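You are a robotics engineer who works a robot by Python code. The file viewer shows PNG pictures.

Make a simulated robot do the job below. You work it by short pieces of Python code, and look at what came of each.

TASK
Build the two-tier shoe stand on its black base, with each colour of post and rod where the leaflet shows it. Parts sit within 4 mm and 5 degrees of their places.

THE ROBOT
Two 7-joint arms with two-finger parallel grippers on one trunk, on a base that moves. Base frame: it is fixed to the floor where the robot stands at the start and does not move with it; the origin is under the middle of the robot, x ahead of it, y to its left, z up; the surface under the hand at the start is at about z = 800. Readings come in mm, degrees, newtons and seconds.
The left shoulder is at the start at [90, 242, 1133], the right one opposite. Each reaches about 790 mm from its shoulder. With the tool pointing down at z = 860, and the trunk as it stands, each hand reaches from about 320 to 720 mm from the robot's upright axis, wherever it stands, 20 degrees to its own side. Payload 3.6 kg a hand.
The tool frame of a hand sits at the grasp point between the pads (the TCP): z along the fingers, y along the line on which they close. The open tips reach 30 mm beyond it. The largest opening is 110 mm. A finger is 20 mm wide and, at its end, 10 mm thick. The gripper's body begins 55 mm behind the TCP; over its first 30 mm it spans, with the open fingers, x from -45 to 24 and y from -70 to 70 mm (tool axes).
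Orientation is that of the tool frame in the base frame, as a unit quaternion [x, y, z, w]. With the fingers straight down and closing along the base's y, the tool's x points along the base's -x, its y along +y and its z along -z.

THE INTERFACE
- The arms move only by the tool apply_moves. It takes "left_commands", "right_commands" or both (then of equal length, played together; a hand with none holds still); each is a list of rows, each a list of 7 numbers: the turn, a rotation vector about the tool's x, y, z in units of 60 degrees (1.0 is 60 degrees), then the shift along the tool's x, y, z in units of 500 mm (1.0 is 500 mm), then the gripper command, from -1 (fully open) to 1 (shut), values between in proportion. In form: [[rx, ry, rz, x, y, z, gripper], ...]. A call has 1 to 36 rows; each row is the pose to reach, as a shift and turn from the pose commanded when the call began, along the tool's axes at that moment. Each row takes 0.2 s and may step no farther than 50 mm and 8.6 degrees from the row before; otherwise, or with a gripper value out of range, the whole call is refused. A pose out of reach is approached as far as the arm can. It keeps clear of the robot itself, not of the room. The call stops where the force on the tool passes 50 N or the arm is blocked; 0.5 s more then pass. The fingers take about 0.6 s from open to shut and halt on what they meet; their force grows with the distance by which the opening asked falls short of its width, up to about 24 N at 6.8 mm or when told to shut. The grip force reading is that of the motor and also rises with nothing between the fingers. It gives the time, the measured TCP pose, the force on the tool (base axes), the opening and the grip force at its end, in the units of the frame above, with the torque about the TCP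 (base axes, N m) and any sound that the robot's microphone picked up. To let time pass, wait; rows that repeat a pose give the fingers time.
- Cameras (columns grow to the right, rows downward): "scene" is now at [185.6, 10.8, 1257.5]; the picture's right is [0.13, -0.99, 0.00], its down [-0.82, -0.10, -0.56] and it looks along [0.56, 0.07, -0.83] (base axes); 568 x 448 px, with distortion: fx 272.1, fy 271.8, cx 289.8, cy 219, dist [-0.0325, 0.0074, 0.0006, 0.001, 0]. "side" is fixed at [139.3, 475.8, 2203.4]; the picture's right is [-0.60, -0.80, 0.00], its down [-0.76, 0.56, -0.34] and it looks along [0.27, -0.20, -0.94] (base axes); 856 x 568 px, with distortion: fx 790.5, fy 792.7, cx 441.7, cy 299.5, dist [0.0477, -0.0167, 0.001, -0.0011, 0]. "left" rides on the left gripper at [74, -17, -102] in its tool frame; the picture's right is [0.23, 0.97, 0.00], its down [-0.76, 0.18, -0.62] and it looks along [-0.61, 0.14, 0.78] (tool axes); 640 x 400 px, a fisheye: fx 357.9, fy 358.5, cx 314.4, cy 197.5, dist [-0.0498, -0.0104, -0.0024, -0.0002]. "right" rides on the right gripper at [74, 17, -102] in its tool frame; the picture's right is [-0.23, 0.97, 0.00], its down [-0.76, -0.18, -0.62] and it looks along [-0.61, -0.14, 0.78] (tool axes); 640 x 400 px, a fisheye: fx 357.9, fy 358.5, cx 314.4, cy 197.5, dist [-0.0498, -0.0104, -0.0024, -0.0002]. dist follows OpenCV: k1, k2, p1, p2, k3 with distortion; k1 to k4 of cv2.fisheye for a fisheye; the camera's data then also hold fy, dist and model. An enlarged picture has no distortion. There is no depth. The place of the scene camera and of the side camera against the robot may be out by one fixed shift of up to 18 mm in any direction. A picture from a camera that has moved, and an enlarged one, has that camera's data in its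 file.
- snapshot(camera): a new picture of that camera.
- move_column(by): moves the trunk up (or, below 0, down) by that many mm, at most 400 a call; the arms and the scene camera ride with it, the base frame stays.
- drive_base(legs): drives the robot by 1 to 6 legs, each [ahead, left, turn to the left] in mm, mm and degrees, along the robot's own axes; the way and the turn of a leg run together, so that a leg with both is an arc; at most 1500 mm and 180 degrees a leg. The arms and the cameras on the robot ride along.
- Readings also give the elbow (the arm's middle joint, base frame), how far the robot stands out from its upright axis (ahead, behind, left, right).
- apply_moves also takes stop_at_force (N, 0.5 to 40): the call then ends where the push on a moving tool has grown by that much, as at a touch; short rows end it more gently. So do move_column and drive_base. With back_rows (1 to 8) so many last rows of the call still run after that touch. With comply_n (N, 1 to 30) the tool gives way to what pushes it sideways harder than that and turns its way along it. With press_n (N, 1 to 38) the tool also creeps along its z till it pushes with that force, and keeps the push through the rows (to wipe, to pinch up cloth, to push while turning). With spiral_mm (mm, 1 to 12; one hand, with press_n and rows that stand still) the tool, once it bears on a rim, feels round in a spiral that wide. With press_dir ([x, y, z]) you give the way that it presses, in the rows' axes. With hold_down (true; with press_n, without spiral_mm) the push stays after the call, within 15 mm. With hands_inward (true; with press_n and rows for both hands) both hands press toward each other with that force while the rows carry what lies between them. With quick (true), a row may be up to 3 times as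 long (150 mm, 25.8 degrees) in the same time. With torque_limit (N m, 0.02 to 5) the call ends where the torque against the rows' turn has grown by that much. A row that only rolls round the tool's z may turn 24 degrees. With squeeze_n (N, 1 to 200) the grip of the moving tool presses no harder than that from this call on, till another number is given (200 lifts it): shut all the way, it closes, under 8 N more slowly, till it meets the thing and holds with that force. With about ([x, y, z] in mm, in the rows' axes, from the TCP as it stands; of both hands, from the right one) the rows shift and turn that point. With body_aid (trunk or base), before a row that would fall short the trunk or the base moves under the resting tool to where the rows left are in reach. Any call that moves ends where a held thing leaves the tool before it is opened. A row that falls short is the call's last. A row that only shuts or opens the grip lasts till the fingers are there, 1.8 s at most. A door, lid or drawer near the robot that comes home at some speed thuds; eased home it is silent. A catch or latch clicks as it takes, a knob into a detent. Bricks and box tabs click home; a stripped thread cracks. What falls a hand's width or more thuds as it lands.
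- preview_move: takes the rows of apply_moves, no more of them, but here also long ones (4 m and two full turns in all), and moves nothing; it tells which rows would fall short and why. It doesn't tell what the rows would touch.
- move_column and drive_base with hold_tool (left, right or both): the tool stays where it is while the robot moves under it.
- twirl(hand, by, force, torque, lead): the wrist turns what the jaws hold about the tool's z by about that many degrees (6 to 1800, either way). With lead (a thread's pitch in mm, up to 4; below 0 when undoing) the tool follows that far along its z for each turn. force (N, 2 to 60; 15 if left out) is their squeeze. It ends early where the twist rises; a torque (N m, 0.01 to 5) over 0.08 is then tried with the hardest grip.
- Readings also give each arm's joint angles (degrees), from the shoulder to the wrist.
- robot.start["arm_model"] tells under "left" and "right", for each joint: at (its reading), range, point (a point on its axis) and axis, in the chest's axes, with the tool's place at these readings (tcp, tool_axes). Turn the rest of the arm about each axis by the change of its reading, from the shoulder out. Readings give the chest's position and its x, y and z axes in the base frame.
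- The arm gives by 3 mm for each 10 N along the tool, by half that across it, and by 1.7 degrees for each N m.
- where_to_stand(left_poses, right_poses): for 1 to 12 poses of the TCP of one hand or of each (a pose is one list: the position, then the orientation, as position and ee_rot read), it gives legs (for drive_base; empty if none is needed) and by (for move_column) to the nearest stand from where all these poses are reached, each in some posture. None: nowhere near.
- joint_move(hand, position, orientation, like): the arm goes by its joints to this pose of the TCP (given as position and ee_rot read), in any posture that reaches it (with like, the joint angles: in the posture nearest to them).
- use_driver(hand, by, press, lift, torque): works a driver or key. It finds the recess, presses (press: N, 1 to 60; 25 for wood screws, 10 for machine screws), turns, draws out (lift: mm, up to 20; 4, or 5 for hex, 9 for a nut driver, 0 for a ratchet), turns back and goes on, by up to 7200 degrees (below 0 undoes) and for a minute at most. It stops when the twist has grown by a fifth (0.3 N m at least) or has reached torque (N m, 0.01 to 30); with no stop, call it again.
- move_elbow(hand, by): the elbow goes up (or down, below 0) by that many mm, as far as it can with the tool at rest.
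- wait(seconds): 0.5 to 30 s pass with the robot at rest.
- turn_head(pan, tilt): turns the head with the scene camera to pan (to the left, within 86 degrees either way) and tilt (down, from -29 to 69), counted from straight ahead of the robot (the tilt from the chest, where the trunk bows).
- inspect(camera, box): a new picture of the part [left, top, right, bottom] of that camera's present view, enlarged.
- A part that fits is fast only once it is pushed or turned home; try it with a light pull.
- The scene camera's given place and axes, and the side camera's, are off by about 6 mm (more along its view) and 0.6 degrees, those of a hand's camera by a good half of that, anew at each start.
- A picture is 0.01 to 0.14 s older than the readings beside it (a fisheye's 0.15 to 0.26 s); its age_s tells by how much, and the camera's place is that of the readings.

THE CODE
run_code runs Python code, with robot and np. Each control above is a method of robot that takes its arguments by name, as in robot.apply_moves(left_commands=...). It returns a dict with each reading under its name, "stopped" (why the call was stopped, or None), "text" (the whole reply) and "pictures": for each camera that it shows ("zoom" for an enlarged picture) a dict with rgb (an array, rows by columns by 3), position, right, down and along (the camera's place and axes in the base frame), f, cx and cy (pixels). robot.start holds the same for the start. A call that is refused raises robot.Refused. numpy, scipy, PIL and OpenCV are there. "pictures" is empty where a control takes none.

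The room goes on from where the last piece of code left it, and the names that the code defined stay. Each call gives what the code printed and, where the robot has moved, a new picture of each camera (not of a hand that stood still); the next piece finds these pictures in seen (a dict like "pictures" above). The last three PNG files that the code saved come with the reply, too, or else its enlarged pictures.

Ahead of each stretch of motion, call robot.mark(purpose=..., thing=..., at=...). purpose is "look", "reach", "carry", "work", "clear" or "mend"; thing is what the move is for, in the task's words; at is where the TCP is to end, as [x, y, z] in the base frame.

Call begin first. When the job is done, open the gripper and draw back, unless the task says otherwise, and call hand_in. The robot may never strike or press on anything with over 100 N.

Request:
begin()

```text
The code runs in /workdir/runs/start0.
clock: 0.0
left_position: [403.0, 274.8, 1103.6]
left_ee_rot: [-0.001, 1.0, 0.0, 0.0]
left_contact_force: [-0.5, 0.4, 0.3]
left_torque: [0.01, 0.0, 0.03]
left_grip_width: 109.9
left_grasp_force: 0.0
left_joint angles: [125.9, 61.7, -86.8, 119.5, 162.4, -133.5, 110.6]
left_elbow: [247.5, 501.5, 1209.9]
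right_position: [404.1, -86.7, 1115.1]
right_ee_rot: [0.0, 1.0, 0.0, 0.0]
right_contact_force: [-0.1, 0.5, -0.5]
right_torque: [-0.02, -0.02, 0.0]
right_grip_width: 110.0
right_grasp_force: 0.0
right_joint angles: [133.6, 28.9, -93.8, 110.9, -95.6, 111.2, -134.8]
right_elbow: [334.1, -368.5, 1283.8]
trunk travel left (down, up): [-250.0, 513.0]
robot x, y, heading: [0.7, -0.6, -0.1]
stands out: [462.0, 270.0, 568.0, 426.0]
chest position: [71.3, 0.1, 1136.9]
chest axes: [[0.9805, 0.0, -0.1965], [0.0, 1.0, -0.0001], [0.1965, 0.0001, 0.9805]]
head pan, tilt: [7.3, 55.8]
at 0 s; pictures: scene, right, left, side
```

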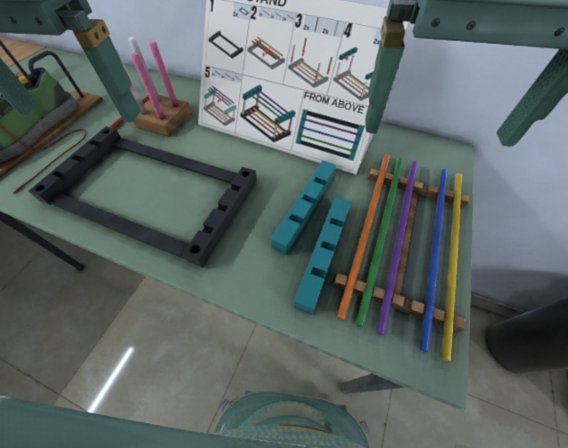

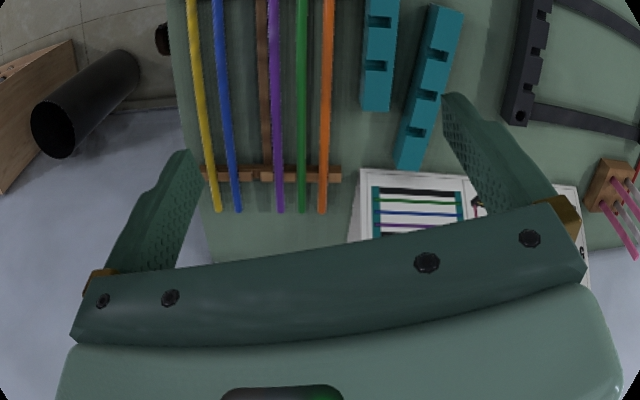

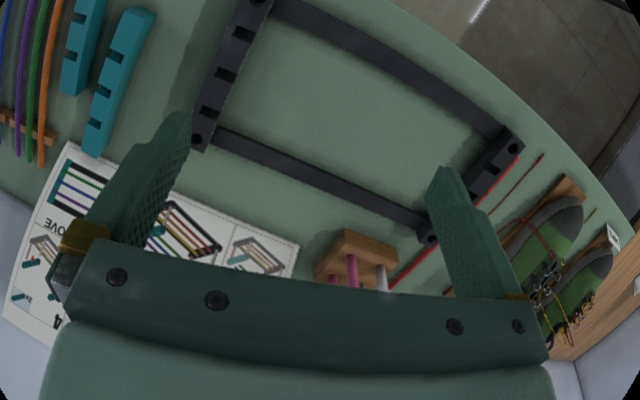

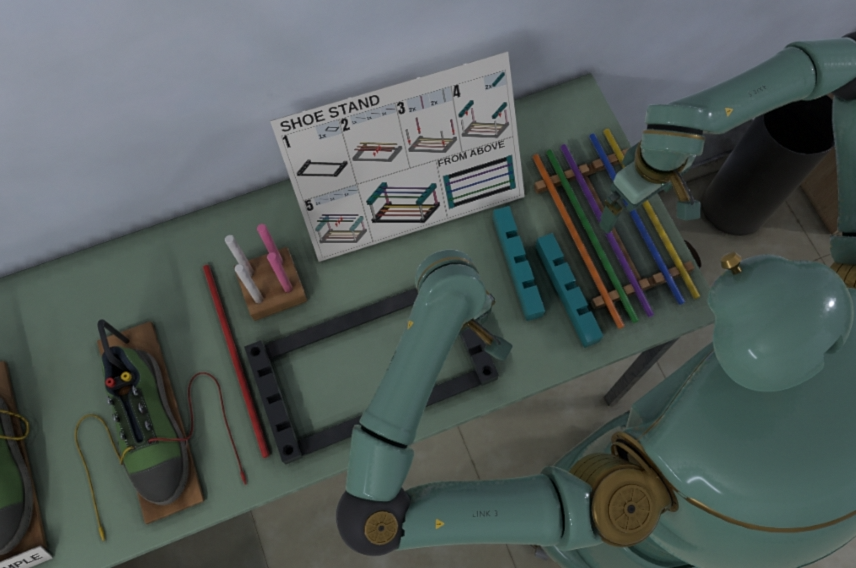

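```python
from PIL import Image
import cv2
print(robot.start.keys())
print(robot.start['arm_model'])
for k,v in robot.start['pictures'].items():
    print(k,{a:(b if a!='rgb' else b.shape) for a,b in v.items()})
r=robot.inspect(camera='side',box=[265,45,535,265])
Image.fromarray(r['pictures']['zoom']['rgb']).save('leaf_side.png')
print(r['text'])
r=robot.inspect(camera='scene',box=[195,0,395,175])
Image.fromarray(r['pictures']['zoom']['rgb']).save('leaf_scene.png')
print(r['text'])
```

```text
dict_keys(['stopped', 'text', 'clock', 'left_position', 'left_ee_rot', 'left_contact_force', 'left_torque', 'left_grip_width', 'left_grasp_force', 'left_joint angles', 'left_elbow', 'right_position', 'right_ee_rot', 'right_contact_force', 'right_torque', 'right_grip_width', 'right_grasp_force', 'right_joint angles', 'right_elbow', 'trunk travel left (down, up)', 'robot x, y, heading', 'stands out', 'chest position', 'chest axes', 'head pan, tilt', 'pictures', 'arm_model'])
{'left': {'at': [125.94, 61.71, -86.78, 119.47, 162.36, -133.47, 110.64], 'range': [[-66.0, 170.0], [-23.0, 147.0], [-147.0, 147.0], [2.0, 144.0], [-164.0, 164.0], [-164.0, 164.0], [-172.0, 172.0]], 'point': [[19.3, 173.6, 0.2], [19.3, 241.6, 0.2], [55.2, 324.0, 26.3], [158.8, 502.5, 103.5], [215.3, 440.2, 151.1], [294.0, 274.7, 220.0], [304.9, 274.7, 166.1]], 'axis': [[0.0, -1.0, -0.0001], [-0.5874, -0.0001, 0.8093], [-0.3835, -0.8806, -0.2785], [0.6265, -0.0265, -0.7789], [-0.4021, 0.8452, -0.3522], [-0.8934, 0.3045, 0.3304], [-0.1971, 0.0004, 0.9804]], 'slides': [False, False, False, False, False, False, False], 'tcp': [331.5, 274.6, 33.8], 'tool_axes': [[-0.9804, -0.0011, -0.1971], [-0.001, 1.0, -0.0006], [0.1971, -0.0004, -0.9804]]}, 'right': {'at': [133.58, 28.86, -93.8, 110.85, -95.56, 111.24, -134.81], 'range':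 [[-66.0, 170.0], [-23.0, 147.0], [-147.0, 147.0], [2.0, 144.0], [-164.0, 164.0], [-164.0, 164.0], [-172.0, 172.0]], 'point': [[19.3, -173.8, 0.2], [19.3, -241.8, 0.2], [78.7, -287.0, 56.7], [228.7, -366.9, 196.9], [263.2, -279.9, 221.0], [291.2, -86.4, 230.9], [302.0, -86.3, 177.0]], 'axis': [[0.0, -1.0, -0.0001], [0.6898, 0.0001, -0.724], [0.6341, -0.4827, 0.6041], [-0.6651, 0.058, 0.7445], [0.1429, 0.9884, 0.0506], [-0.5044, 0.6102, -0.6109], [0.1962, 0.0002, -0.9806]], 'slides': [False, False, False, False, False, False, False], 'tcp': [328.5, -86.3, 44.6], 'tool_axes': [[-0.9806, -0.0002, -0.1963], [-0.0002, 1.0, 0.0001], [0.1962, 0.0002, -0.9806]]}}
scene {'position': array([ 185.6,   10.8, 1257.5]), 'right': array([ 0.1263, -0.992 ,  0.    ]), 'down': array([-0.8212, -0.1045, -0.561 ]), 'along': array([ 0.5566,  0.0708, -0.8278]), 'f': 272.1, 'cx': 289.8, 'cy': 219.0, 'fy': 271.8, 'dist': array([-0.0325,  0.0074,  0.0006,  0.001 ,  0.    ]), 'model': 'radial', 'age_s': 0.019, 'rgb': (448, 568, 3)}
right {'position': array([ 328.2,  -69.7, 1218.6]), 'right': array([ 2.270e-01,  9.739e-01, -9.000e-04]), 'down': array([ 0.7619, -0.177 ,  0.6229]), 'along': array([ 0.6065, -0.1421, -0.7822]), 'f': 357.9, 'cx': 314.4, 'cy': 197.5, 'fy': 358.5, 'dist': array([-0.0498, -0.0104, -0.0024, -0.0002]), 'model': 'fisheye', 'age_s': 0.242, 'rgb': (400, 640, 3)}
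left {'position': array([ 331.5,  257.4, 1205.1]), 'right': array([-2.285e-01,  9.736e-01, -9.000e-04]), 'down': array([0.7611, 0.1792, 0.6234]), 'along': array([ 0.607 ,  0.1417, -0.7819]), 'f': 357.9, 'cx': 314.4, 'cy': 197.5, 'fy': 358.5, 'dist': array([-0.0498, -0.0104, -0.0024, -0.0002]), 'model': 'fisheye', 'age_s': 0.19, 'rgb': (400, 640, 3)}
side {'position': array([ 139.3,  475.8, 2203.4]), 'right': array([-0.5959, -0.8031,  0.    ]), 'down': array([-0.7556,  0.5607, -0.3387]), 'along': array([ 0.272 , -0.2018, -0.9409]), 'f': 790.5, 'cx': 441.7, 'cy': 299.5, 'fy': 792.7, 'dist': array([ 0.0477, -0.0167,  0.001 , -0.0011,  0.    ]), 'model': 'radial', 'age_s': 0.036, 'rgb': (568, 856, 3)}
2.60 times; it has an f, cx and cy of its own
2.48 times; it has an f, cx and cy of its own
at 0 s; pictures: leaf_side.png, leaf_scene.png
```

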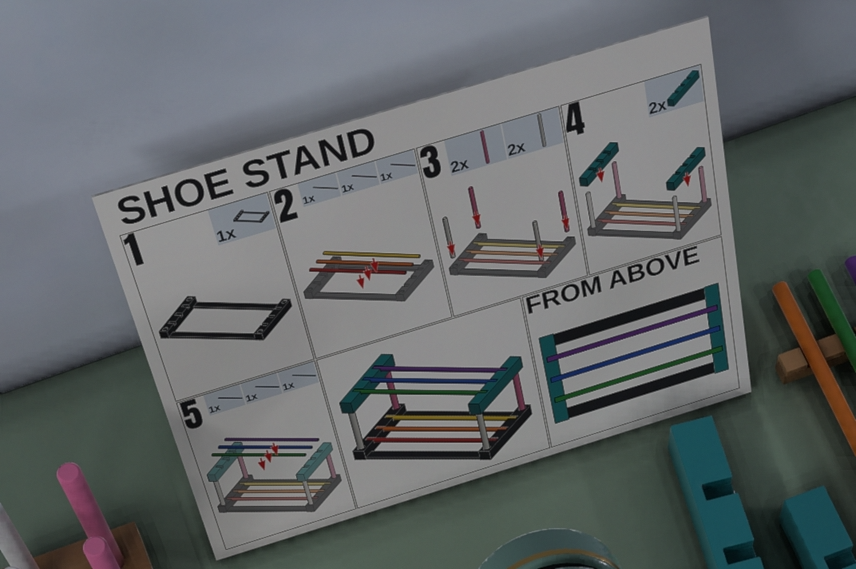

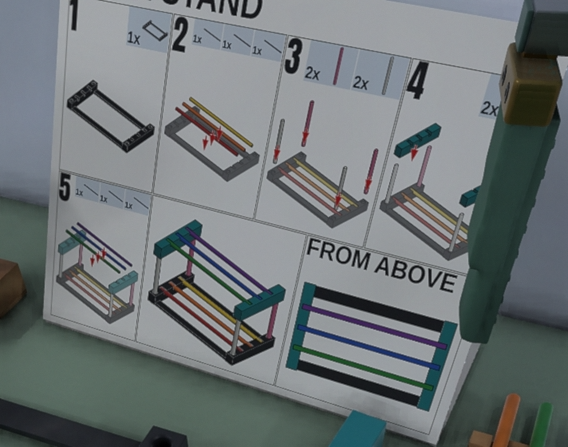

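```python
def zoom(cam,box,name=None):
    r=robot.inspect(camera=cam,box=box)
    p=r['pictures']['zoom']
    if name: Image.fromarray(p['rgb']).save(name)
    return p
zA=zoom('side',[355,165,455,235],'a.png')
zB=zoom('scene',[235,70,305,150],'b.png')
zC=zoom('side',[330,95,520,175],'c.png')
```

```text
at 0 s; pictures: a.png, b.png, c.png
```

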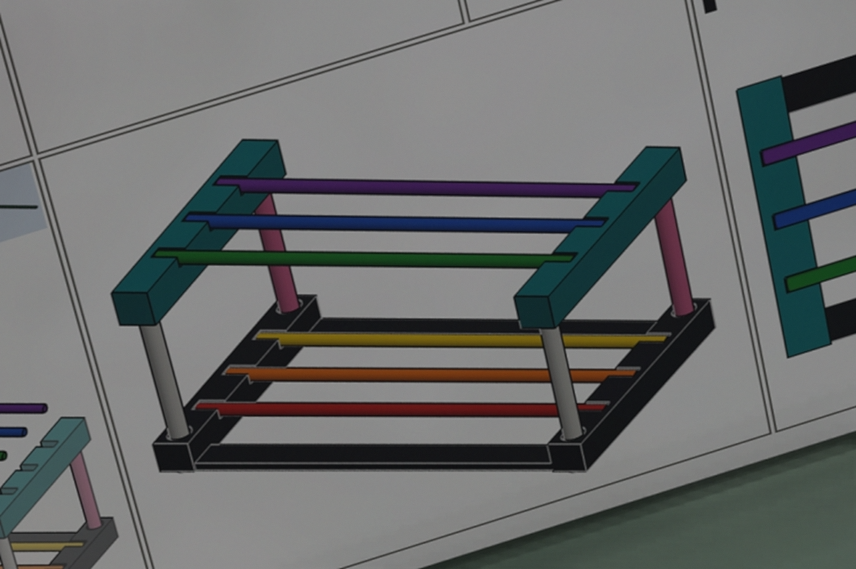

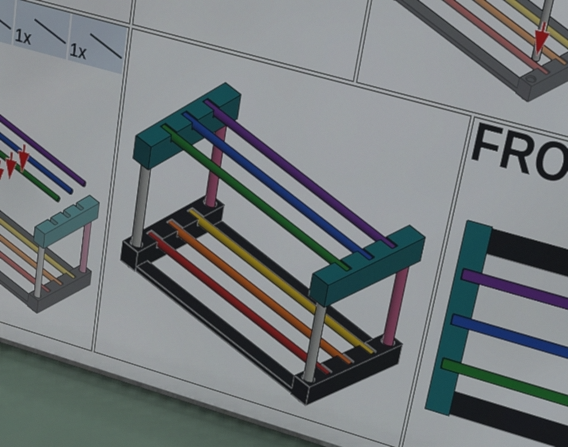

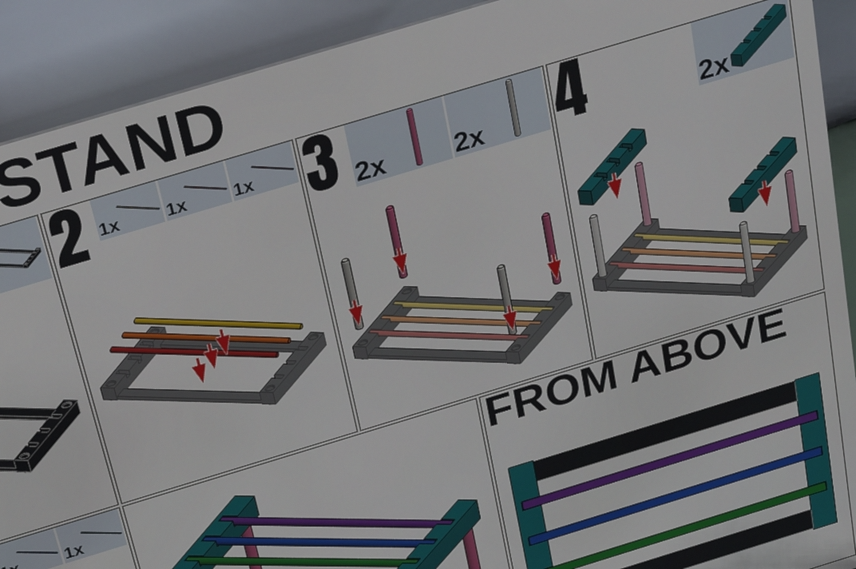

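```python
zD=zoom('side',[190,210,350,330],'a.png')
zE=zoom('side',[220,320,380,480],'b.png')
zF=zoom('side',[480,120,720,360],'c.png')
for z in (zD,zE,zF): print({a:(b if a!='rgb' else b.shape) for a,b in z.items()})
```

```text
{'position': array([ 139.3,  475.8, 2203.4]), 'right': array([-0.5959, -0.8031,  0.    ]), 'down': array([-0.7556,  0.5607, -0.3387]), 'along': array([ 0.272 , -0.2018, -0.9409]), 'f': 3760.2, 'cx': 1240.9, 'cy': 424.1, 'age_s': 0.036, 'rgb': (569, 856, 3)}
{'position': array([ 139.3,  475.8, 2203.4]), 'right': array([-0.5959, -0.8031,  0.    ]), 'down': array([-0.7556,  0.5607, -0.3387]), 'along': array([ 0.272 , -0.2018, -0.9409]), 'f': 2824.6, 'cx': 932.0, 'cy': -72.4, 'age_s': 0.036, 'rgb': (569, 856, 3)}
{'position': array([ 139.3,  475.8, 2203.4]), 'right': array([-0.5959, -0.8031,  0.    ]), 'down': array([-0.7556,  0.5607, -0.3387]), 'along': array([ 0.272 , -0.2018, -0.9409]), 'f': 1880.7, 'cx': 52.8, 'cy': 425.0, 'age_s': 0.036, 'rgb': (569, 856, 3)}
at 0 s; pictures: a.png, b.png, c.png
```

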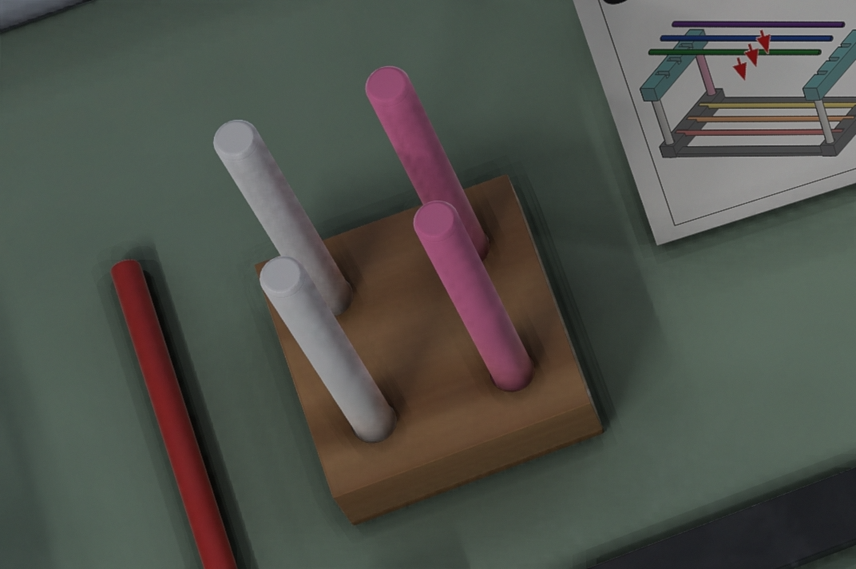

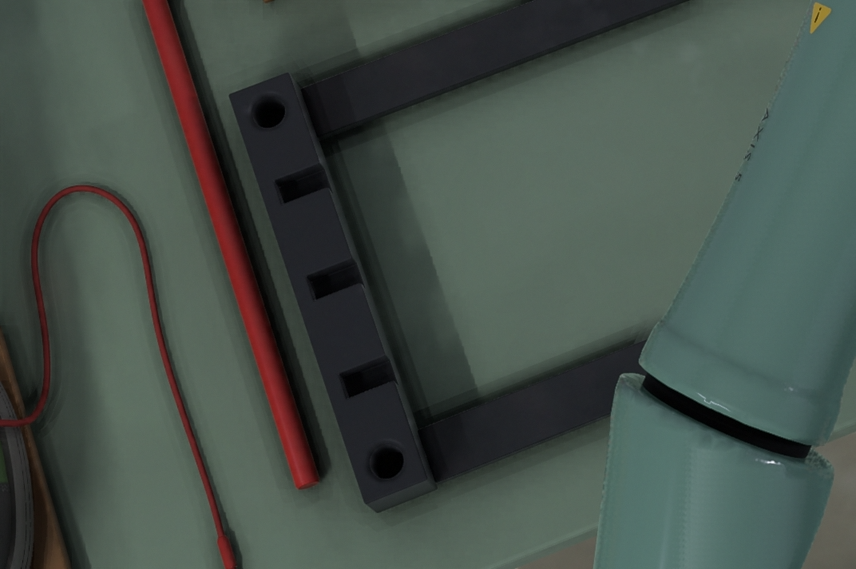

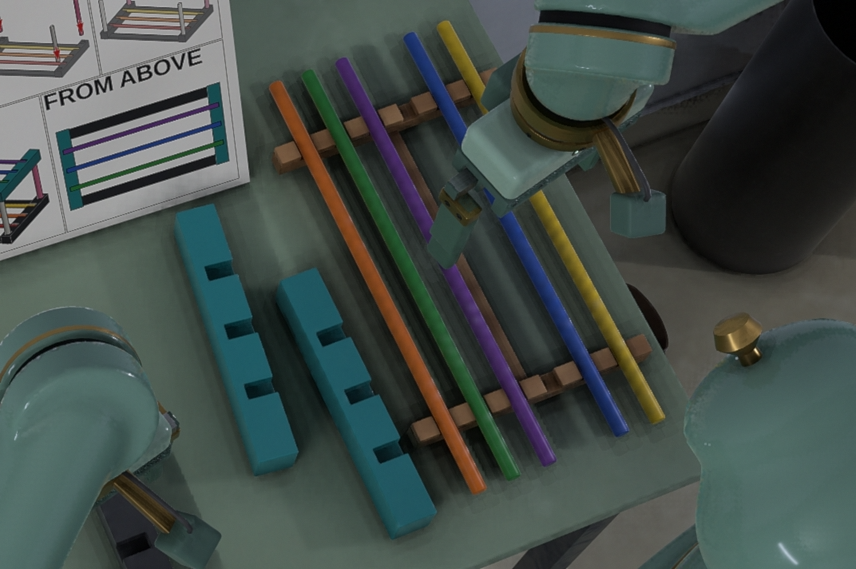

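```python
from scipy.spatial.transform import Rotation as Rot
from scipy.optimize import least_squares
np.set_printoptions(precision=1,suppress=True,linewidth=160)
def camR(c): return np.array([c['right'],c['down'],c['along']],float)
def proj(c,P):
    P=np.atleast_2d(np.array(P,float)); X=(P-np.array(c['position']))@camR(c).T
    K=np.array([[c['f'],0,c['cx']],[0,c.get('fy',c['f']),c['cy']],[0,0,1.]])
    m=c.get('model')
    if m=='fisheye':
        r=np.hypot(X[:,0],X[:,1]); th=np.arctan2(r,X[:,2]); k=c['dist']
        td=th*(1+k[0]*th**2+k[1]*th**4+k[2]*th**6+k[3]*th**8)
        s=td/np.maximum(r,1e-9)
        return np.c_[K[0,0]*X[:,0]*s+K[0,2],K[1,1]*X[:,1]*s+K[1,2]]
    d=np.array(c['dist'],float) if m else np.zeros(5)
    return cv2.projectPoints(X.reshape(-1,1,3),np.zeros(3),np.zeros(3),K,d)[0].reshape(-1,2)
def ray(c,uv):
    K=np.array([[c['f'],0,c['cx']],[0,c.get('fy',c['f']),c['cy']],[0,0,1.]])
    m=c.get('model'); uv=np.array(uv,float).reshape(1,1,2)
    if m=='fisheye': n=cv2.fisheye.undistortPoints(uv,K,np.array(c['dist'],float)).ravel()
    else: n=cv2.undistortPoints(uv,K,np.array(c['dist'],float) if m else np.zeros(5)).ravel()
    d=np.array([n[0],n[1],1.])@camR(c); return d/np.linalg.norm(d)
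def onz(c,uv,z):
    d=ray(c,uv); p=np.array(c['position'],float); return p+d*(z-p[2])/d[2]
def tri(obs):
    A=np.zeros((3,3));b=np.zeros(3)
    for c,uv in obs:
        d=ray(c,uv);M=np.eye(3)-np.outer(d,d);A+=M;b+=M@np.array(c['position'],float)
    P=np.linalg.solve(A,b)
    res=[np.linalg.norm(np.cross(P-np.array(c['position']),ray(c,uv))) for c,uv in obs]
    return P,np.array(res)
S0=robot.start['pictures']
sA=zoom('scene',[20,110,140,215],'a.png')
sB=zoom('scene',[165,155,285,275],'b.png')
sC=zoom('scene',[100,25,220,145],'c.png')
```

```text
at 0 s; pictures: a.png, b.png, c.png
```

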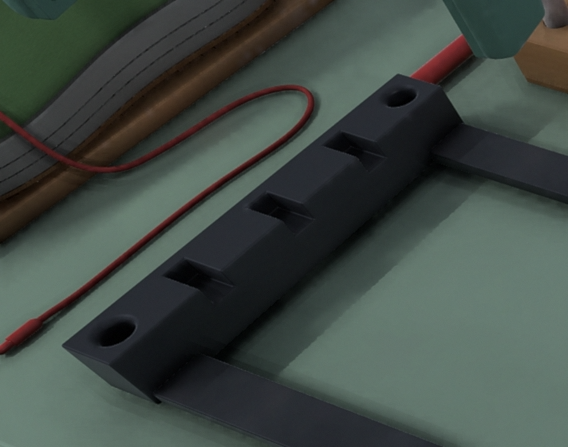

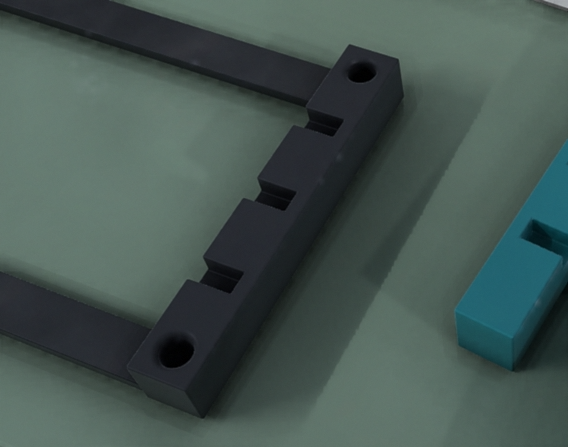

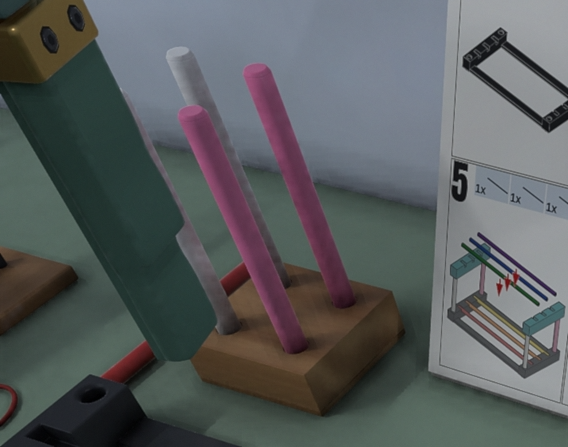

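```python
lA=zoom('left',[170,0,330,160],'a.png')
lB=zoom('left',[390,110,560,270],'b.png')
rA=zoom('right',[470,0,640,150],'c.png')
for z in (lA,lB,rA): print({a:(b if a!='rgb' else b.shape) for a,b in z.items()})
```

```text
{'position': array([ 331.5,  257.4, 1205.1]), 'right': array([-0.2,  1. , -0. ]), 'down': array([0.8, 0.2, 0.6]), 'along': array([ 0.6,  0.1, -0.8]), 'f': 1108.7, 'cx': 569.2, 'cy': 756.2, 'age_s': 0.19, 'rgb': (640, 640, 3)}
{'position': array([ 331.5,  257.4, 1205.1]), 'right': array([-0.2,  1. , -0. ]), 'down': array([0.8, 0.2, 0.6]), 'along': array([ 0.6,  0.1, -0.8]), 'f': 959.5, 'cx': -206.4, 'cy': 347.0, 'age_s': 0.19, 'rgb': (640, 640, 3)}
{'position': array([ 328.2,  -69.7, 1218.6]), 'right': array([ 0.2,  1. , -0. ]), 'down': array([ 0.8, -0.2,  0.6]), 'along': array([ 0.6, -0.1, -0.8]), 'f': 320.0, 'cx': -46.4, 'cy': 686.0, 'age_s': 0.242, 'rgb': (640, 640, 3)}
at 0 s; pictures: a.png, b.png, c.png
```

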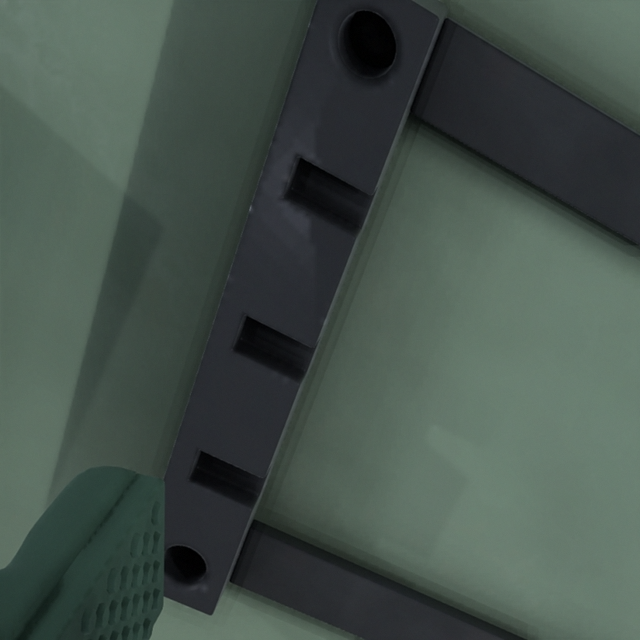

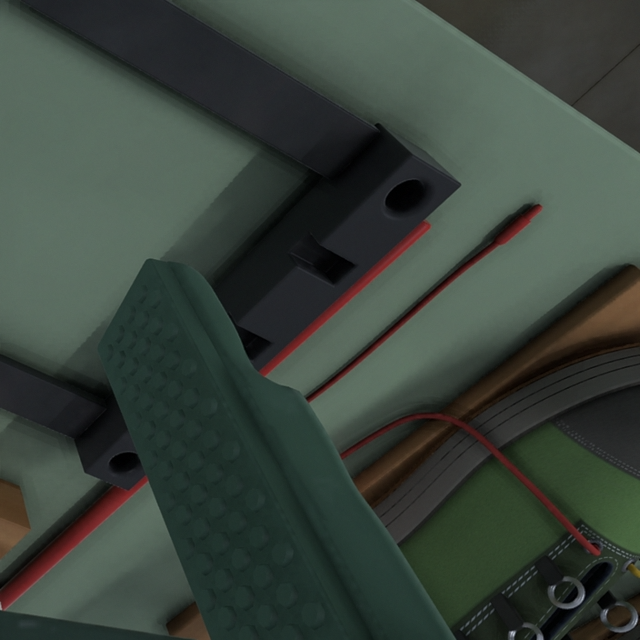

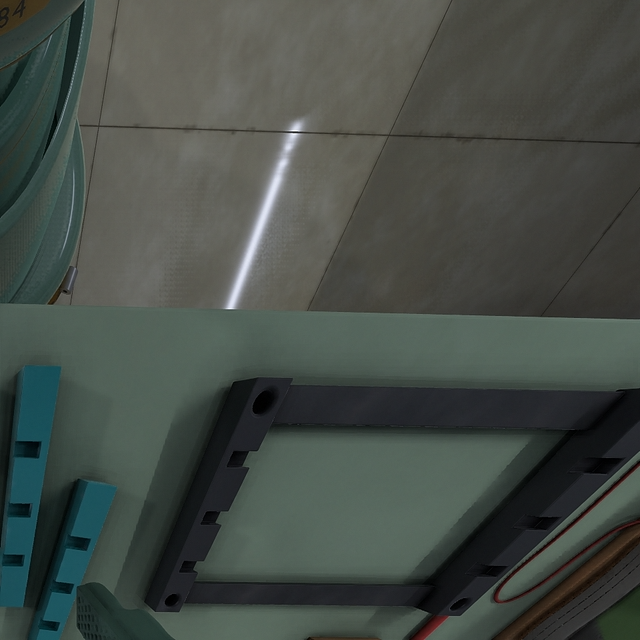

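```python
sD=zoom('scene',[255,155,375,315],'a.png')
rB=zoom('right',[340,0,480,180],'b.png')
lC=zoom('left',[30,0,190,170],'c.png')
```

```text
at 0 s; pictures: a.png, b.png, c.png
```

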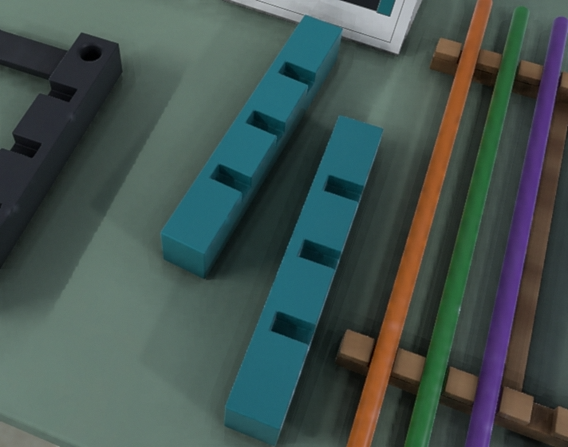

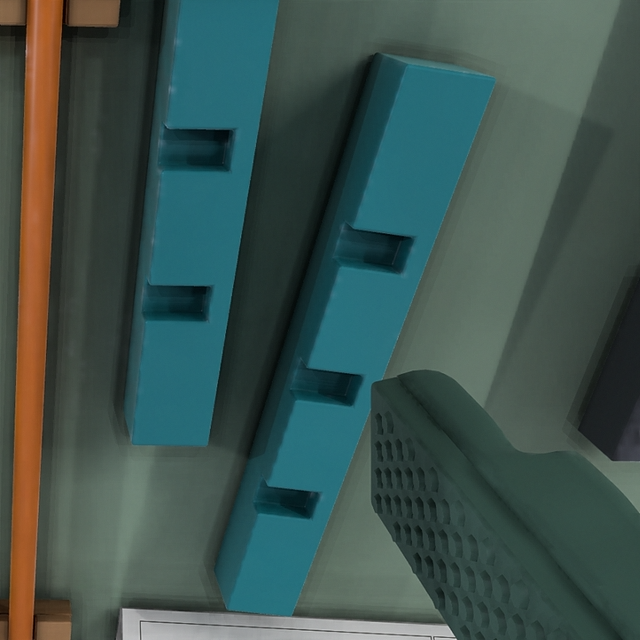

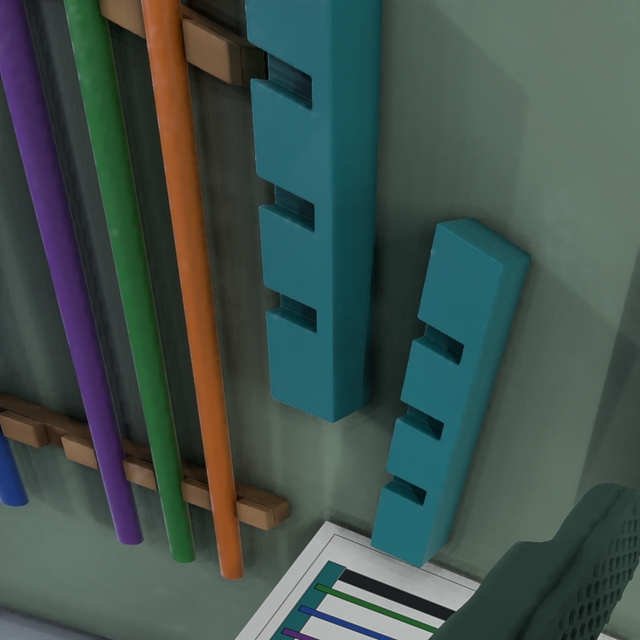

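```python
sE=zoom('scene',[325,265,485,375],'a.png')
sF=zoom('scene',[355,140,485,230],'b.png')
rC=zoom('right',[180,100,360,230],'c.png')
```

```text
at 0 s; pictures: a.png, b.png, c.png
```

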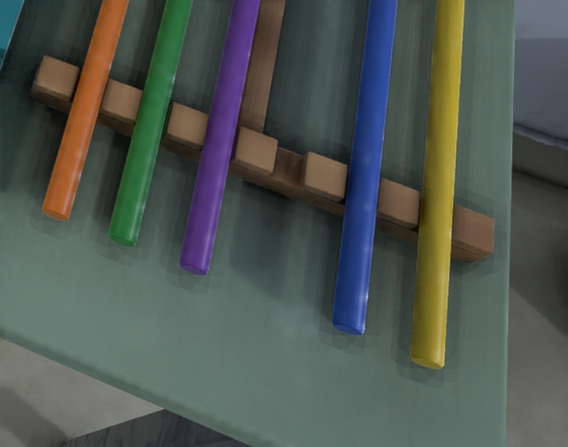

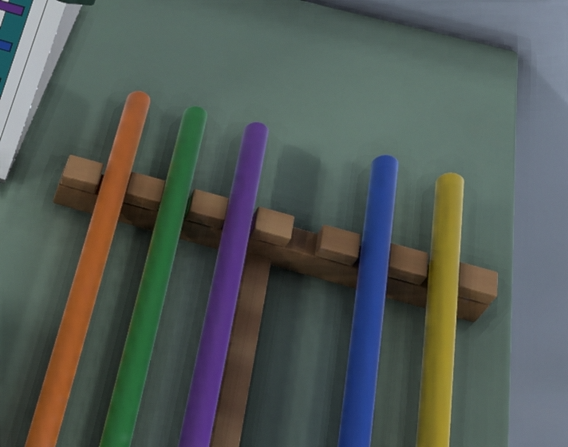

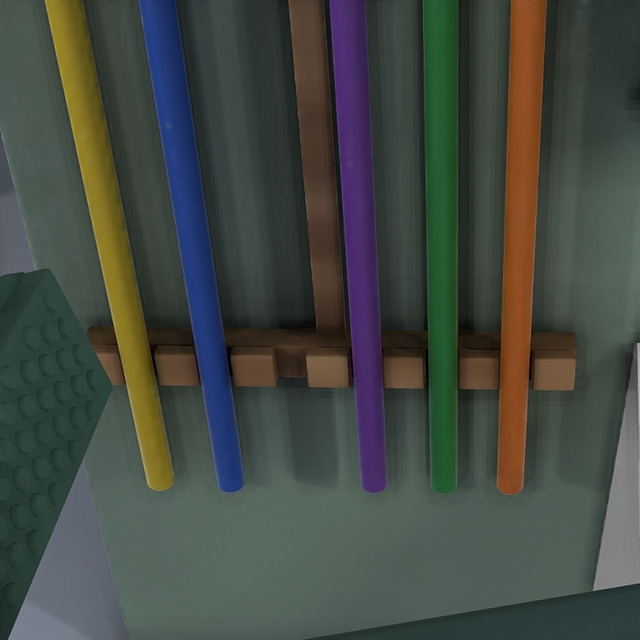

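```python
lD=zoom('left',[300,215,420,310],'a.png')
zG=zoom('side',[440,300,540,400],'b.png')
rD=zoom('right',[570,140,640,270],'c.png')
```

```text
at 0 s; pictures: a.png, b.png, c.png
```

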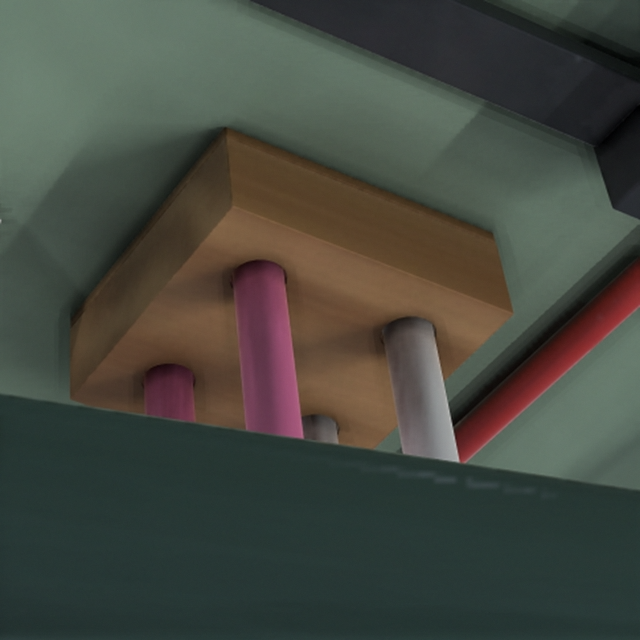

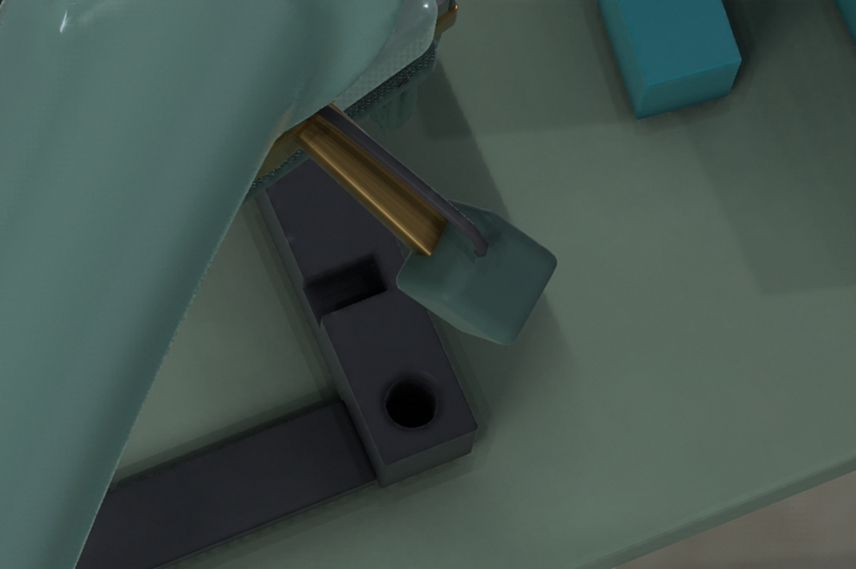

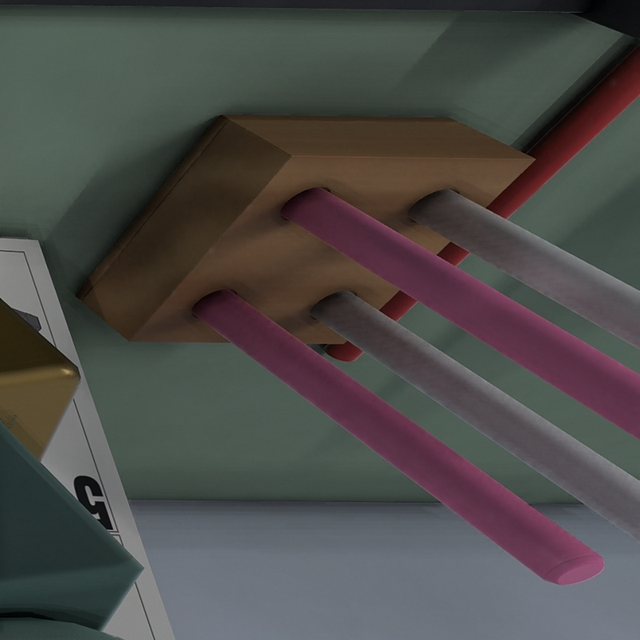

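```python
OBS=[]
def add(name,*lst):
    for key,c,uv in lst: OBS.append((name,key,c,uv))
sc,sd,L,R_='scene','side','left','right'
add('hFR',(sc,sB,(176,351)),(L,lA,(368,43)),(R_,rA,(265,400)),(sd,zG,(411,403)))
add('hBR',(sc,sB,(361,71)),(L,lA,(185,564)),(R_,rA,(173,600)),(sc,sD,(91,52)))
add('hFL',(sc,sA,(117,331)),(L,lB,(406,196)),(sd,zE,(386,462)))
add('hBL',(sc,sA,(400,96)),(L,lB,(124,462)),(R_,rA,(459,605)),(sd,zE,(268,112)))
add('cFLo',(sc,sA,(63,346)),(L,lB,(461,184)),(sd,zE,(367,504)))
add('cBLo',(sc,sA,(397,73)),(sd,zE,(230,95)))
add('cBLi',(sc,sA,(440,86)),(sd,zE,(290,73)),(L,lB,(85,470)))
add('cFRo',(sc,sB,(187,391)),(sd,zG,(477,428)))
add('cFRi',(sc,sB,(127,367)),(sd,zG,(385,465)),(L,lA,(440,17)))
add('cBRi',(sc,sB,(349,44)),(L,lA,(213,613)))
add('A_nl',(sc,sD,(163,237)),(R_,rB,(495,78)),(L,lC,(501,267)))
add('A_nr',(sc,sD,(204,253)),(R_,rB,(406,64)),(L,lC,(438,223)),(sd,zG,(741,60)))
add('A_fl',(sc,sD,(305,15)),(R_,rB,(292,615)),(L,lC,(420,567)),(sd,zF,(176,213)))
add('A_fr',(sc,sD,(343,28)),(R_,rB,(227,610)),(L,lC,(371,545)),(sd,zF,(213,204)))
add('A_nl_b',(sc,sD,(163,260)),(L,lC,(530,258)),(sd,zG,(637,118)))
add('A_nr_b',(sc,sD,(204,277)),(R_,rB,(378,53)),(L,lC,(468,218)),(sd,zG,(731,93)))
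add('B_fl',(sc,sD,(339,116)),(R_,rB,(208,445)),(L,lC,(333,421)),(sd,zF,(280,280)))
add('B_fr',(sc,sD,(383,128)),(R_,rB,(133,444)),(L,lC,(272,398)),(sd,zF,(316,268)))
add('B_nl',(sc,sD,(225,410)),(sd,zF,(395,528)))
add('B_nr',(sc,sD,(277,428)),(sd,zF,(436,513)))
add('H_nr',(sc,sC,(306,374)),(L,lD,(232,205)),(R_,rD,(292,155)),(sd,zD,(597,403)))
add('H_nr_b',(sc,sC,(322,415)),(L,lD,(226,128)),(R_,rD,(222,116)),(sd,zD,(604,431)))
add('H_nl',(L,lD,(513,313)),(R_,rD,(535,157)),(sd,zD,(335,497)))
add('H_nl_b',(sc,sC,(203,380)),(L,lD,(495,234)),(R_,rD,(452,118)),(sd,zD,(354,524)))
add('H_fr',(sc,sC,(392,292)),(R_,rD,(131,340)),(sd,zD,(510,176)))
add('pinkfar',(sc,sC,(258,70)),(R_,rD,(580,569)),(sd,zD,(387,85)))
add('pinknear',(sc,sC,(192,112)),(sd,zD,(435,220)))
add('whitefar',(sc,sC,(178,52)),(sd,zD,(234,138)))
add('or_f',(sc,sF,(139,98)),(R_,rC,(510,487)),(L,lC,(232,573)),(sd,zF,(277,87)))
add('gr_f',(sc,sF,(195,113)),(R_,rC,(444,486)),(L,lC,(183,556)),(sd,zF,(309,75)))
add('pu_f',(sc,sF,(256,129)),(R_,rC,(374,486)),(L,lC,(130,538)),(sd,zF,(343,63)))
add('bl_f',(sc,sF,(385,162)),(R_,rC,(231,485)),(L,lC,(14,500)),(sd,zF,(411,37)))
add('ye_f',(sc,sF,(450,179)),(R_,rC,(161,484)),(sd,zF,(444,25)))
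add('or_n',(sc,sE,(56,213)),(sd,zF,(479,490)))
add('gr_n',(sc,sE,(122,239)),(sd,zF,(512,476)))
add('pu_n',(sc,sE,(194,268)),(sd,zF,(549,462)))
add('bl_n',(sc,sE,(348,328)),(sd,zF,(621,433)))
add('ye_n',(sc,sE,(427,362)),(sd,zF,(658,420)))
add('red_n',(L,lB,(426,226)),(sd,zE,(308,485)))
add('red_f',(R_,rD,(340,353)),(sd,zD,(126,266)))
def corr(c,q):
    # q: rot (deg, camera axes), shift (mm, camera axes)
    R=camR(c); R2=Rot.from_rotvec(np.radians(q[:3])).as_matrix().T@R
    d=dict(c); d['right'],d['down'],d['along']=R2; d['position']=np.array(c['position'],float)+q[3:]@R
    return d
def BA(OBS,extra=None,verbose=True,sig={'scene':(0.6,9),'side':(0.6,9),'left':(0.3,2.5),'right':(0.3,2.5)}):
    names=sorted({o[0] for o in OBS}); keys=sorted({o[1] for o in OBS})
    P0=[tri([(o[2],o[3]) for o in OBS if o[0]==n])[0] for n in names]
    x0=np.r_[np.zeros(6*len(keys)),np.ravel(P0)]
    rays=[camR(o[2])@ray(o[2],o[3]) for o in OBS]
    def f(x):
        Q={k:x[6*i:6*i+6] for i,k in enumerate(keys)}; P=dict(zip(names,x[6*len(keys):].reshape(-1,3)))
        RQ={k:Rot.from_rotvec(np.radians(Q[k][:3])).as_matrix().T for k in keys}
        r=[]
        for (n,k,c,uv),d in zip(OBS,rays):
            R=camR(c); X=RQ[k]@(R@(P[n]-c['position'])-Q[k][3:])
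            r.append(np.cross(X,d)/0.6)
        for k in keys:
            s=sig.get(k,sig.get(k.rstrip('0123456789')))
            r.append(Q[k][:3]/s[0]); r.append(Q[k][3:]/s[1])
        if extra: r.append(np.array(extra(P,Q)))
        return np.concatenate(r)
    s=least_squares(f,x0,loss='soft_l1',f_scale=2.0)
    Q={k:s.x[6*i:6*i+6] for i,k in enumerate(keys)}; P=dict(zip(names,s.x[6*len(keys):].reshape(-1,3)))
    res=np.linalg.norm(s.fun[:3*len(OBS)].reshape(-1,3),axis=1)*0.6
    if verbose:
        for k in keys: print(k,np.round(Q[k],2).tolist())
        for n in names: print(n,P[n],[f'{o[1][:2]}{r:.1f}' for o,r in zip(OBS,res) if o[0]==n])
    return P,Q
def ex(P,Q):
    top=['hFR','hBR','hFL','hBL','cFLo','cBLo','cBLi','cFRo','cFRi','cBRi']
    z=np.array([P[n][2] for n in top]); r=list((z-z.mean())/1.0)
    z=np.array([P[n][2] for n in ['A_nl','A_nr','A_fl','A_fr','B_fl','B_fr','B_nl','B_nr']]); r+=list((z-z.mean())/1.0)
    z=np.array([P[n][2] for n in ['A_nl_b','A_nr_b','H_nr_b','H_nl_b']]); r+=list((z-z.mean())/1.0)
    return r
P,Q=BA(OBS,ex)
```

```text
left [-0.11, 0.05, -0.11, -0.56, -3.3, -5.59]
right [0.2, -0.05, 0.62, 1.15, 3.38, 2.81]
scene [-0.34, 0.15, -0.07, -12.68, 3.47, 8.9]
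side [-0.21, 0.06, -0.07, -8.64, 2.09, 4.47]
A_fl [617.4   6.5 837.7] ['sc0.1', 'ri0.5', 'le0.6', 'si0.6']
A_fr [606.7 -22.6 837.7] ['sc0.3', 'ri0.2', 'le0.2', 'si0.6']
A_nl [414.2  83.5 837.3] ['sc2.3', 'ri0.5', 'le1.2']
A_nl_b [414.1  84.5 804.6] ['sc1.5', 'le1.0', 'si0.1']
A_nr [403.1  55.4 837.7] ['sc0.7', 'ri0.5', 'le0.4', 'si0.3']
A_nr_b [402.8  55.3 806.3] ['sc0.8', 'ri0.2', 'le0.8', 'si0.5']
B_fl [521.9 -23.  837.9] ['sc0.5', 'ri0.2', 'le0.8', 'si0.9']
B_fr [514.2 -52.9 838.3] ['sc0.3', 'ri0.3', 'le0.5', 'si0.4']
B_nl [311.1  32.8 836.4] ['sc1.4', 'si2.2']
B_nr [303.2   2.9 838. ] ['sc0.4', 'si0.4']
H_fr [786.2 362.7 837.4] ['sc0.6', 'ri0.5', 'si0.1']
H_nl [713.7 488.5 837.6] ['le0.3', 'ri0.4', 'si0.1']
H_nl_b [713.7 488.5 804.3] ['sc0.5', 'le0.3', 'ri0.1', 'si0.1']
H_nr [686.4 387.4 838.9] ['sc0.7', 'le0.9', 'ri0.2', 'si0.6']
H_nr_b [688.  389.2 804.5] ['sc0.4', 'le0.0', 'ri0.3', 'si0.1']
bl_f [ 634.1 -254.9  825.3] ['sc0.1', 'ri0.2', 'le0.2', 'si0.5']
bl_n [ 269.6 -164.9  813.8] ['sc0.3', 'si0.3']
cBLi [660.8 498.6 838.6] ['sc0.6', 'si0.3', 'le0.5']
cBLo [669.1 528.9 838.7] ['sc0.3', 'si0.2']
cBRi [576.8 172.4 837.9] ['sc0.3', 'le0.4']
cFLo [458.  583.3 838.4] ['sc0.1', 'le0.3', 'si0.3']
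cFRi [365.8 227.  838. ] ['sc0.3', 'si0.2', 'le0.5']
cFRo [358.3 196.6 837.7] ['sc0.2', 'si0.2']
gr_f [ 656.7 -164.   825.5] ['sc0.3', 'ri0.3', 'le0.3', 'si0.1']
gr_n [293.1 -71.5 816.4] ['sc0.2', 'si0.2']
hBL [651.1 517.8 837.8] ['sc0.5', 'le0.8', 'ri1.1', 'si0.5']
hBR [557.9 161.1 837.8] ['sc0.0', 'le0.7', 'ri0.2', 'sc0.7']
hFL [469.6 564.9 837.8] ['sc0.6', 'le0.3', 'si0.5']
hFR [376.6 208.2 837.5] ['sc0.6', 'le0.5', 'ri0.3', 'si0.2']
or_f [ 664.2 -135.9  825.4] ['sc0.3', 'ri0.4', 'le0.3', 'si0.6']
or_n [299.3 -42.  820.8] ['sc0.1', 'si0.1']
pinkfar [771.3 391.7 985.5] ['sc0.6', 'ri0.9', 'si0.4']
pinknear [717.5 405.9 986. ] ['sc0.2', 'si0.2']
pu_f [ 648.9 -193.7  825.6] ['sc0.2', 'ri0.4', 'le0.4', 'si0.3']
pu_n [ 284.6 -101.5  818.2] ['sc0.1', 'si0.1']
red_f [857.3 504.2 809.1] ['ri0.4', 'si0.4']
red_n [489.  602.7 815.2] ['le1.1', 'si1.2']
whitefar [785.4 446.2 986.5] ['sc0.4', 'si0.4']
ye_f [ 626.2 -284.5  825.5] ['sc0.1', 'ri0.4', 'si0.5']
ye_n [ 259.8 -192.1  820.2] ['sc0.2', 'si0.2']
at 0 s; pictures: none, as the robot has not moved
```

```python
TH=np.radians(-14.58)
U=np.array([np.cos(TH),np.sin(TH),0]);V=np.array([-np.sin(TH),np.cos(TH),0]);Z=np.array([0,0,1.])
def W(u,v,z): return u*U+v*V+z*Z
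def UV(p): p=np.array(p,float); return np.array([p@U,p@V,p[2]])
for n in sorted(P): print(n,UV(P[n]))
R0=Rot.from_quat([0,1,0,0])
def ori(yaw,lean=0): # yaw rel. to the stand's frame, lean about tool y
    return Rot.from_euler('z',np.degrees(TH)+yaw,degrees=True)*R0*Rot.from_euler('y',lean,degrees=True)
def pose(u,v,z,yaw,lean=0): return list(map(float,np.r_[W(u,v,z),ori(yaw,lean).as_quat()]))
csc=corr(S0['scene'],Q['scene']); csd=corr(S0['side'],Q['side'])
print('legs',UV(onz(csc,(345,388),0)),UV(onz(csc,(80,267),0)),UV(onz(csd,(608,402),0)))
print('edge',UV(onz(csc,(465,405),804)),UV(onz(csc,(100,252),804)),UV(onz(csd,(140,566),804)))
print('shoeboard',[UV(onz(csd,p,815)) for p in [(152,322),(203,500),(100,337)]])
print('lace',[UV(onz(csd,p,806)) for p in [(205,373),(220,390),(230,450),(245,482)]])
print('leaflet bottom',[UV(onz(csd,p,804)) for p in [(319,261),(524,197)]])
for ry in (-90,90):
  for ly in (-90,90):
    r=robot.where_to_stand(left_poses=[pose(530,705,837,0),pose(356,480,855,ly),pose(648,629,966,0),pose(648,573,966,0),pose(312,296,966,0),pose(312,665,966,0),pose(486,158,845,0),pose(406,665,1010,0)],
      right_poses=[pose(488,-118,843,0),pose(406,480,848,ry),pose(456,480,848,ry),pose(356,480,1010,ry),pose(456,480,1060,ry),pose(402,94,845,0)])
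    print(ry,ly,r['text'])
```

```text
A_fl [595.9 161.8 837.7]
A_fr [592.9 130.9 837.7]
A_nl [379.8 185.  837.3]
A_nl_b [379.5 186.1 804.6]
A_nr [376.2 155.1 837.7]
A_nr_b [375.9 154.9 806.3]
B_fl [510.8 109.1 837.9]
B_fr [510.9  78.3 838.3]
B_nl [292.8 110.1 836.4]
B_nr [292.7  79.1 838. ]
H_fr [669.6 548.9 837.4]
H_nl [567.7 652.4 837.6]
H_nl_b [567.8 652.5 804.3]
H_nr [566.8 547.7 838.9]
H_nr_b [567.8 549.8 804.5]
bl_f [677.9 -87.1 825.3]
bl_n [302.5 -91.7 813.8]
cBLi [514.  648.9 838.6]
cBLo [514.4 680.3 838.7]
cBRi [514.9 312.1 837.9]
cFLo [296.4 679.8 838.4]
cFRi [296.9 311.8 838. ]
cFRo [297.2 280.4 837.7]
gr_f [676.9   6.6 825.5]
gr_n [301.7   4.5 816.4]
hBL [499.8 665.  837.8]
hBR [499.4 296.4 837.8]
hFL [312.2 664.9 837.8]
hFR [312.1 296.3 837.5]
or_f [677.   35.7 825.4]
or_n [300.2  34.7 820.8]
pinkfar [647.8 573.3 985.5]
pinknear [592.2 573.5 986. ]
pu_f [676.8 -24.1 825.6]
pu_n [300.9 -26.6 818.2]
red_f [702.8 703.8 809.1]
red_n [321.5 706.3 815.2]
whitefar [647.8 629.5 986.5]
ye_f [ 677.7 -117.7  825.5]
ye_n [ 299.7 -120.5  820.2]
legs [ 288.9 -121.5    0. ] [ 289.8 1245.7    0. ] [ 284.  -112.1    0. ]
edge [ 255.3 -157.3  804. ] [252.4 476.1 804. ] [231.1 953.  804. ]
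shoeboard [array([630.9, 824.5, 815. ]), array([291.6, 826.2, 815. ]), array([638. , 917.9, 815. ])]
lace [array([505.9, 764.1, 806. ]), array([465.8, 748.1, 806. ]), array([357. , 762.1, 806. ]), array([295.1, 753.9, 806. ])]
leaflet bottom [array([636.3, 503.8, 804. ]), array([614.4,  87. , 804. ])]
-90 -90 legs: [[75.0, 300.0, 0.0], [0.0, 0.0, -15.0]]
by: 0.0
-90 90 legs: [[75.0, 300.0, 0.0], [0.0, 0.0, -15.0]]
by: 0.0
90 -90 legs: [[75.0, 300.0, 0.0], [0.0, 0.0, -15.0]]
by: 0.0
90 90 legs: [[75.0, 300.0, 0.0], [0.0, 0.0, -15.0]]
by: 0.0
at 0 s; pictures: scene, side
```

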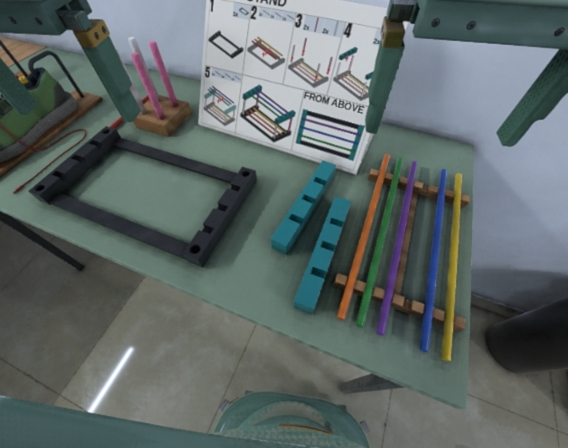

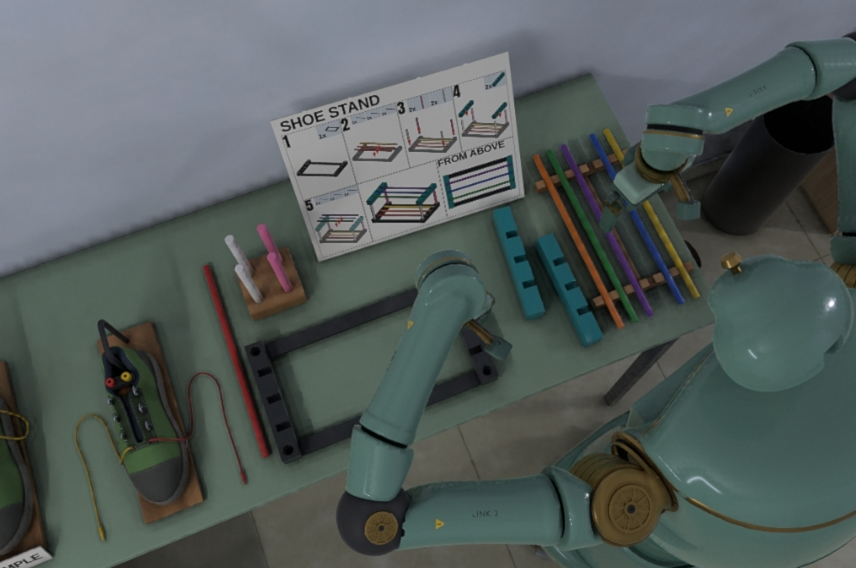

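```python
robot.mark(purpose='reach',thing='red rod',at=list(map(float,W(532,705,837))))
last=robot.drive_base(legs=[[34,308,-14.5]])
print(last['text'])
```

```text
clock: 2.5
left_position: [532.7, 466.3, 1103.4]
left_ee_rot: [0.126, 0.992, 0.0, 0.0]
left_contact_force: [0.3, 0.1, -1.6]
left_torque: [-0.02, -0.02, 0.01]
left_grip_width: 109.9
left_grasp_force: 0.0
left_joint angles: [125.9, 61.7, -86.8, 119.4, 162.3, -133.5, 110.6]
left_elbow: [437.8, 726.0, 1206.9]
right_position: [441.0, 115.9, 1114.6]
right_ee_rot: [0.126, 0.992, 0.0, 0.0]
right_contact_force: [-0.1, -0.3, -0.5]
right_torque: [0.0, -0.01, 0.01]
right_grip_width: 110.0
right_grasp_force: 0.0
right_joint angles: [133.6, 28.9, -93.8, 110.8, -95.5, 111.3, -134.9]
right_elbow: [304.9, -139.3, 1284.8]
trunk travel left (down, up): [-250.0, 513.0]
robot x, y, heading: [67.9, 299.8, -14.3]
stands out: [462.0, 288.0, 569.0, 425.0]
chest position: [142.2, 283.9, 1136.0]
chest axes: [[0.9491, -0.2459, -0.1966], [0.2507, 0.9681, -0.0005], [0.1904, -0.0488, 0.9805]]
head pan, tilt: [7.3, 55.8]
at 3 s; pictures: scene, right, left, side
```

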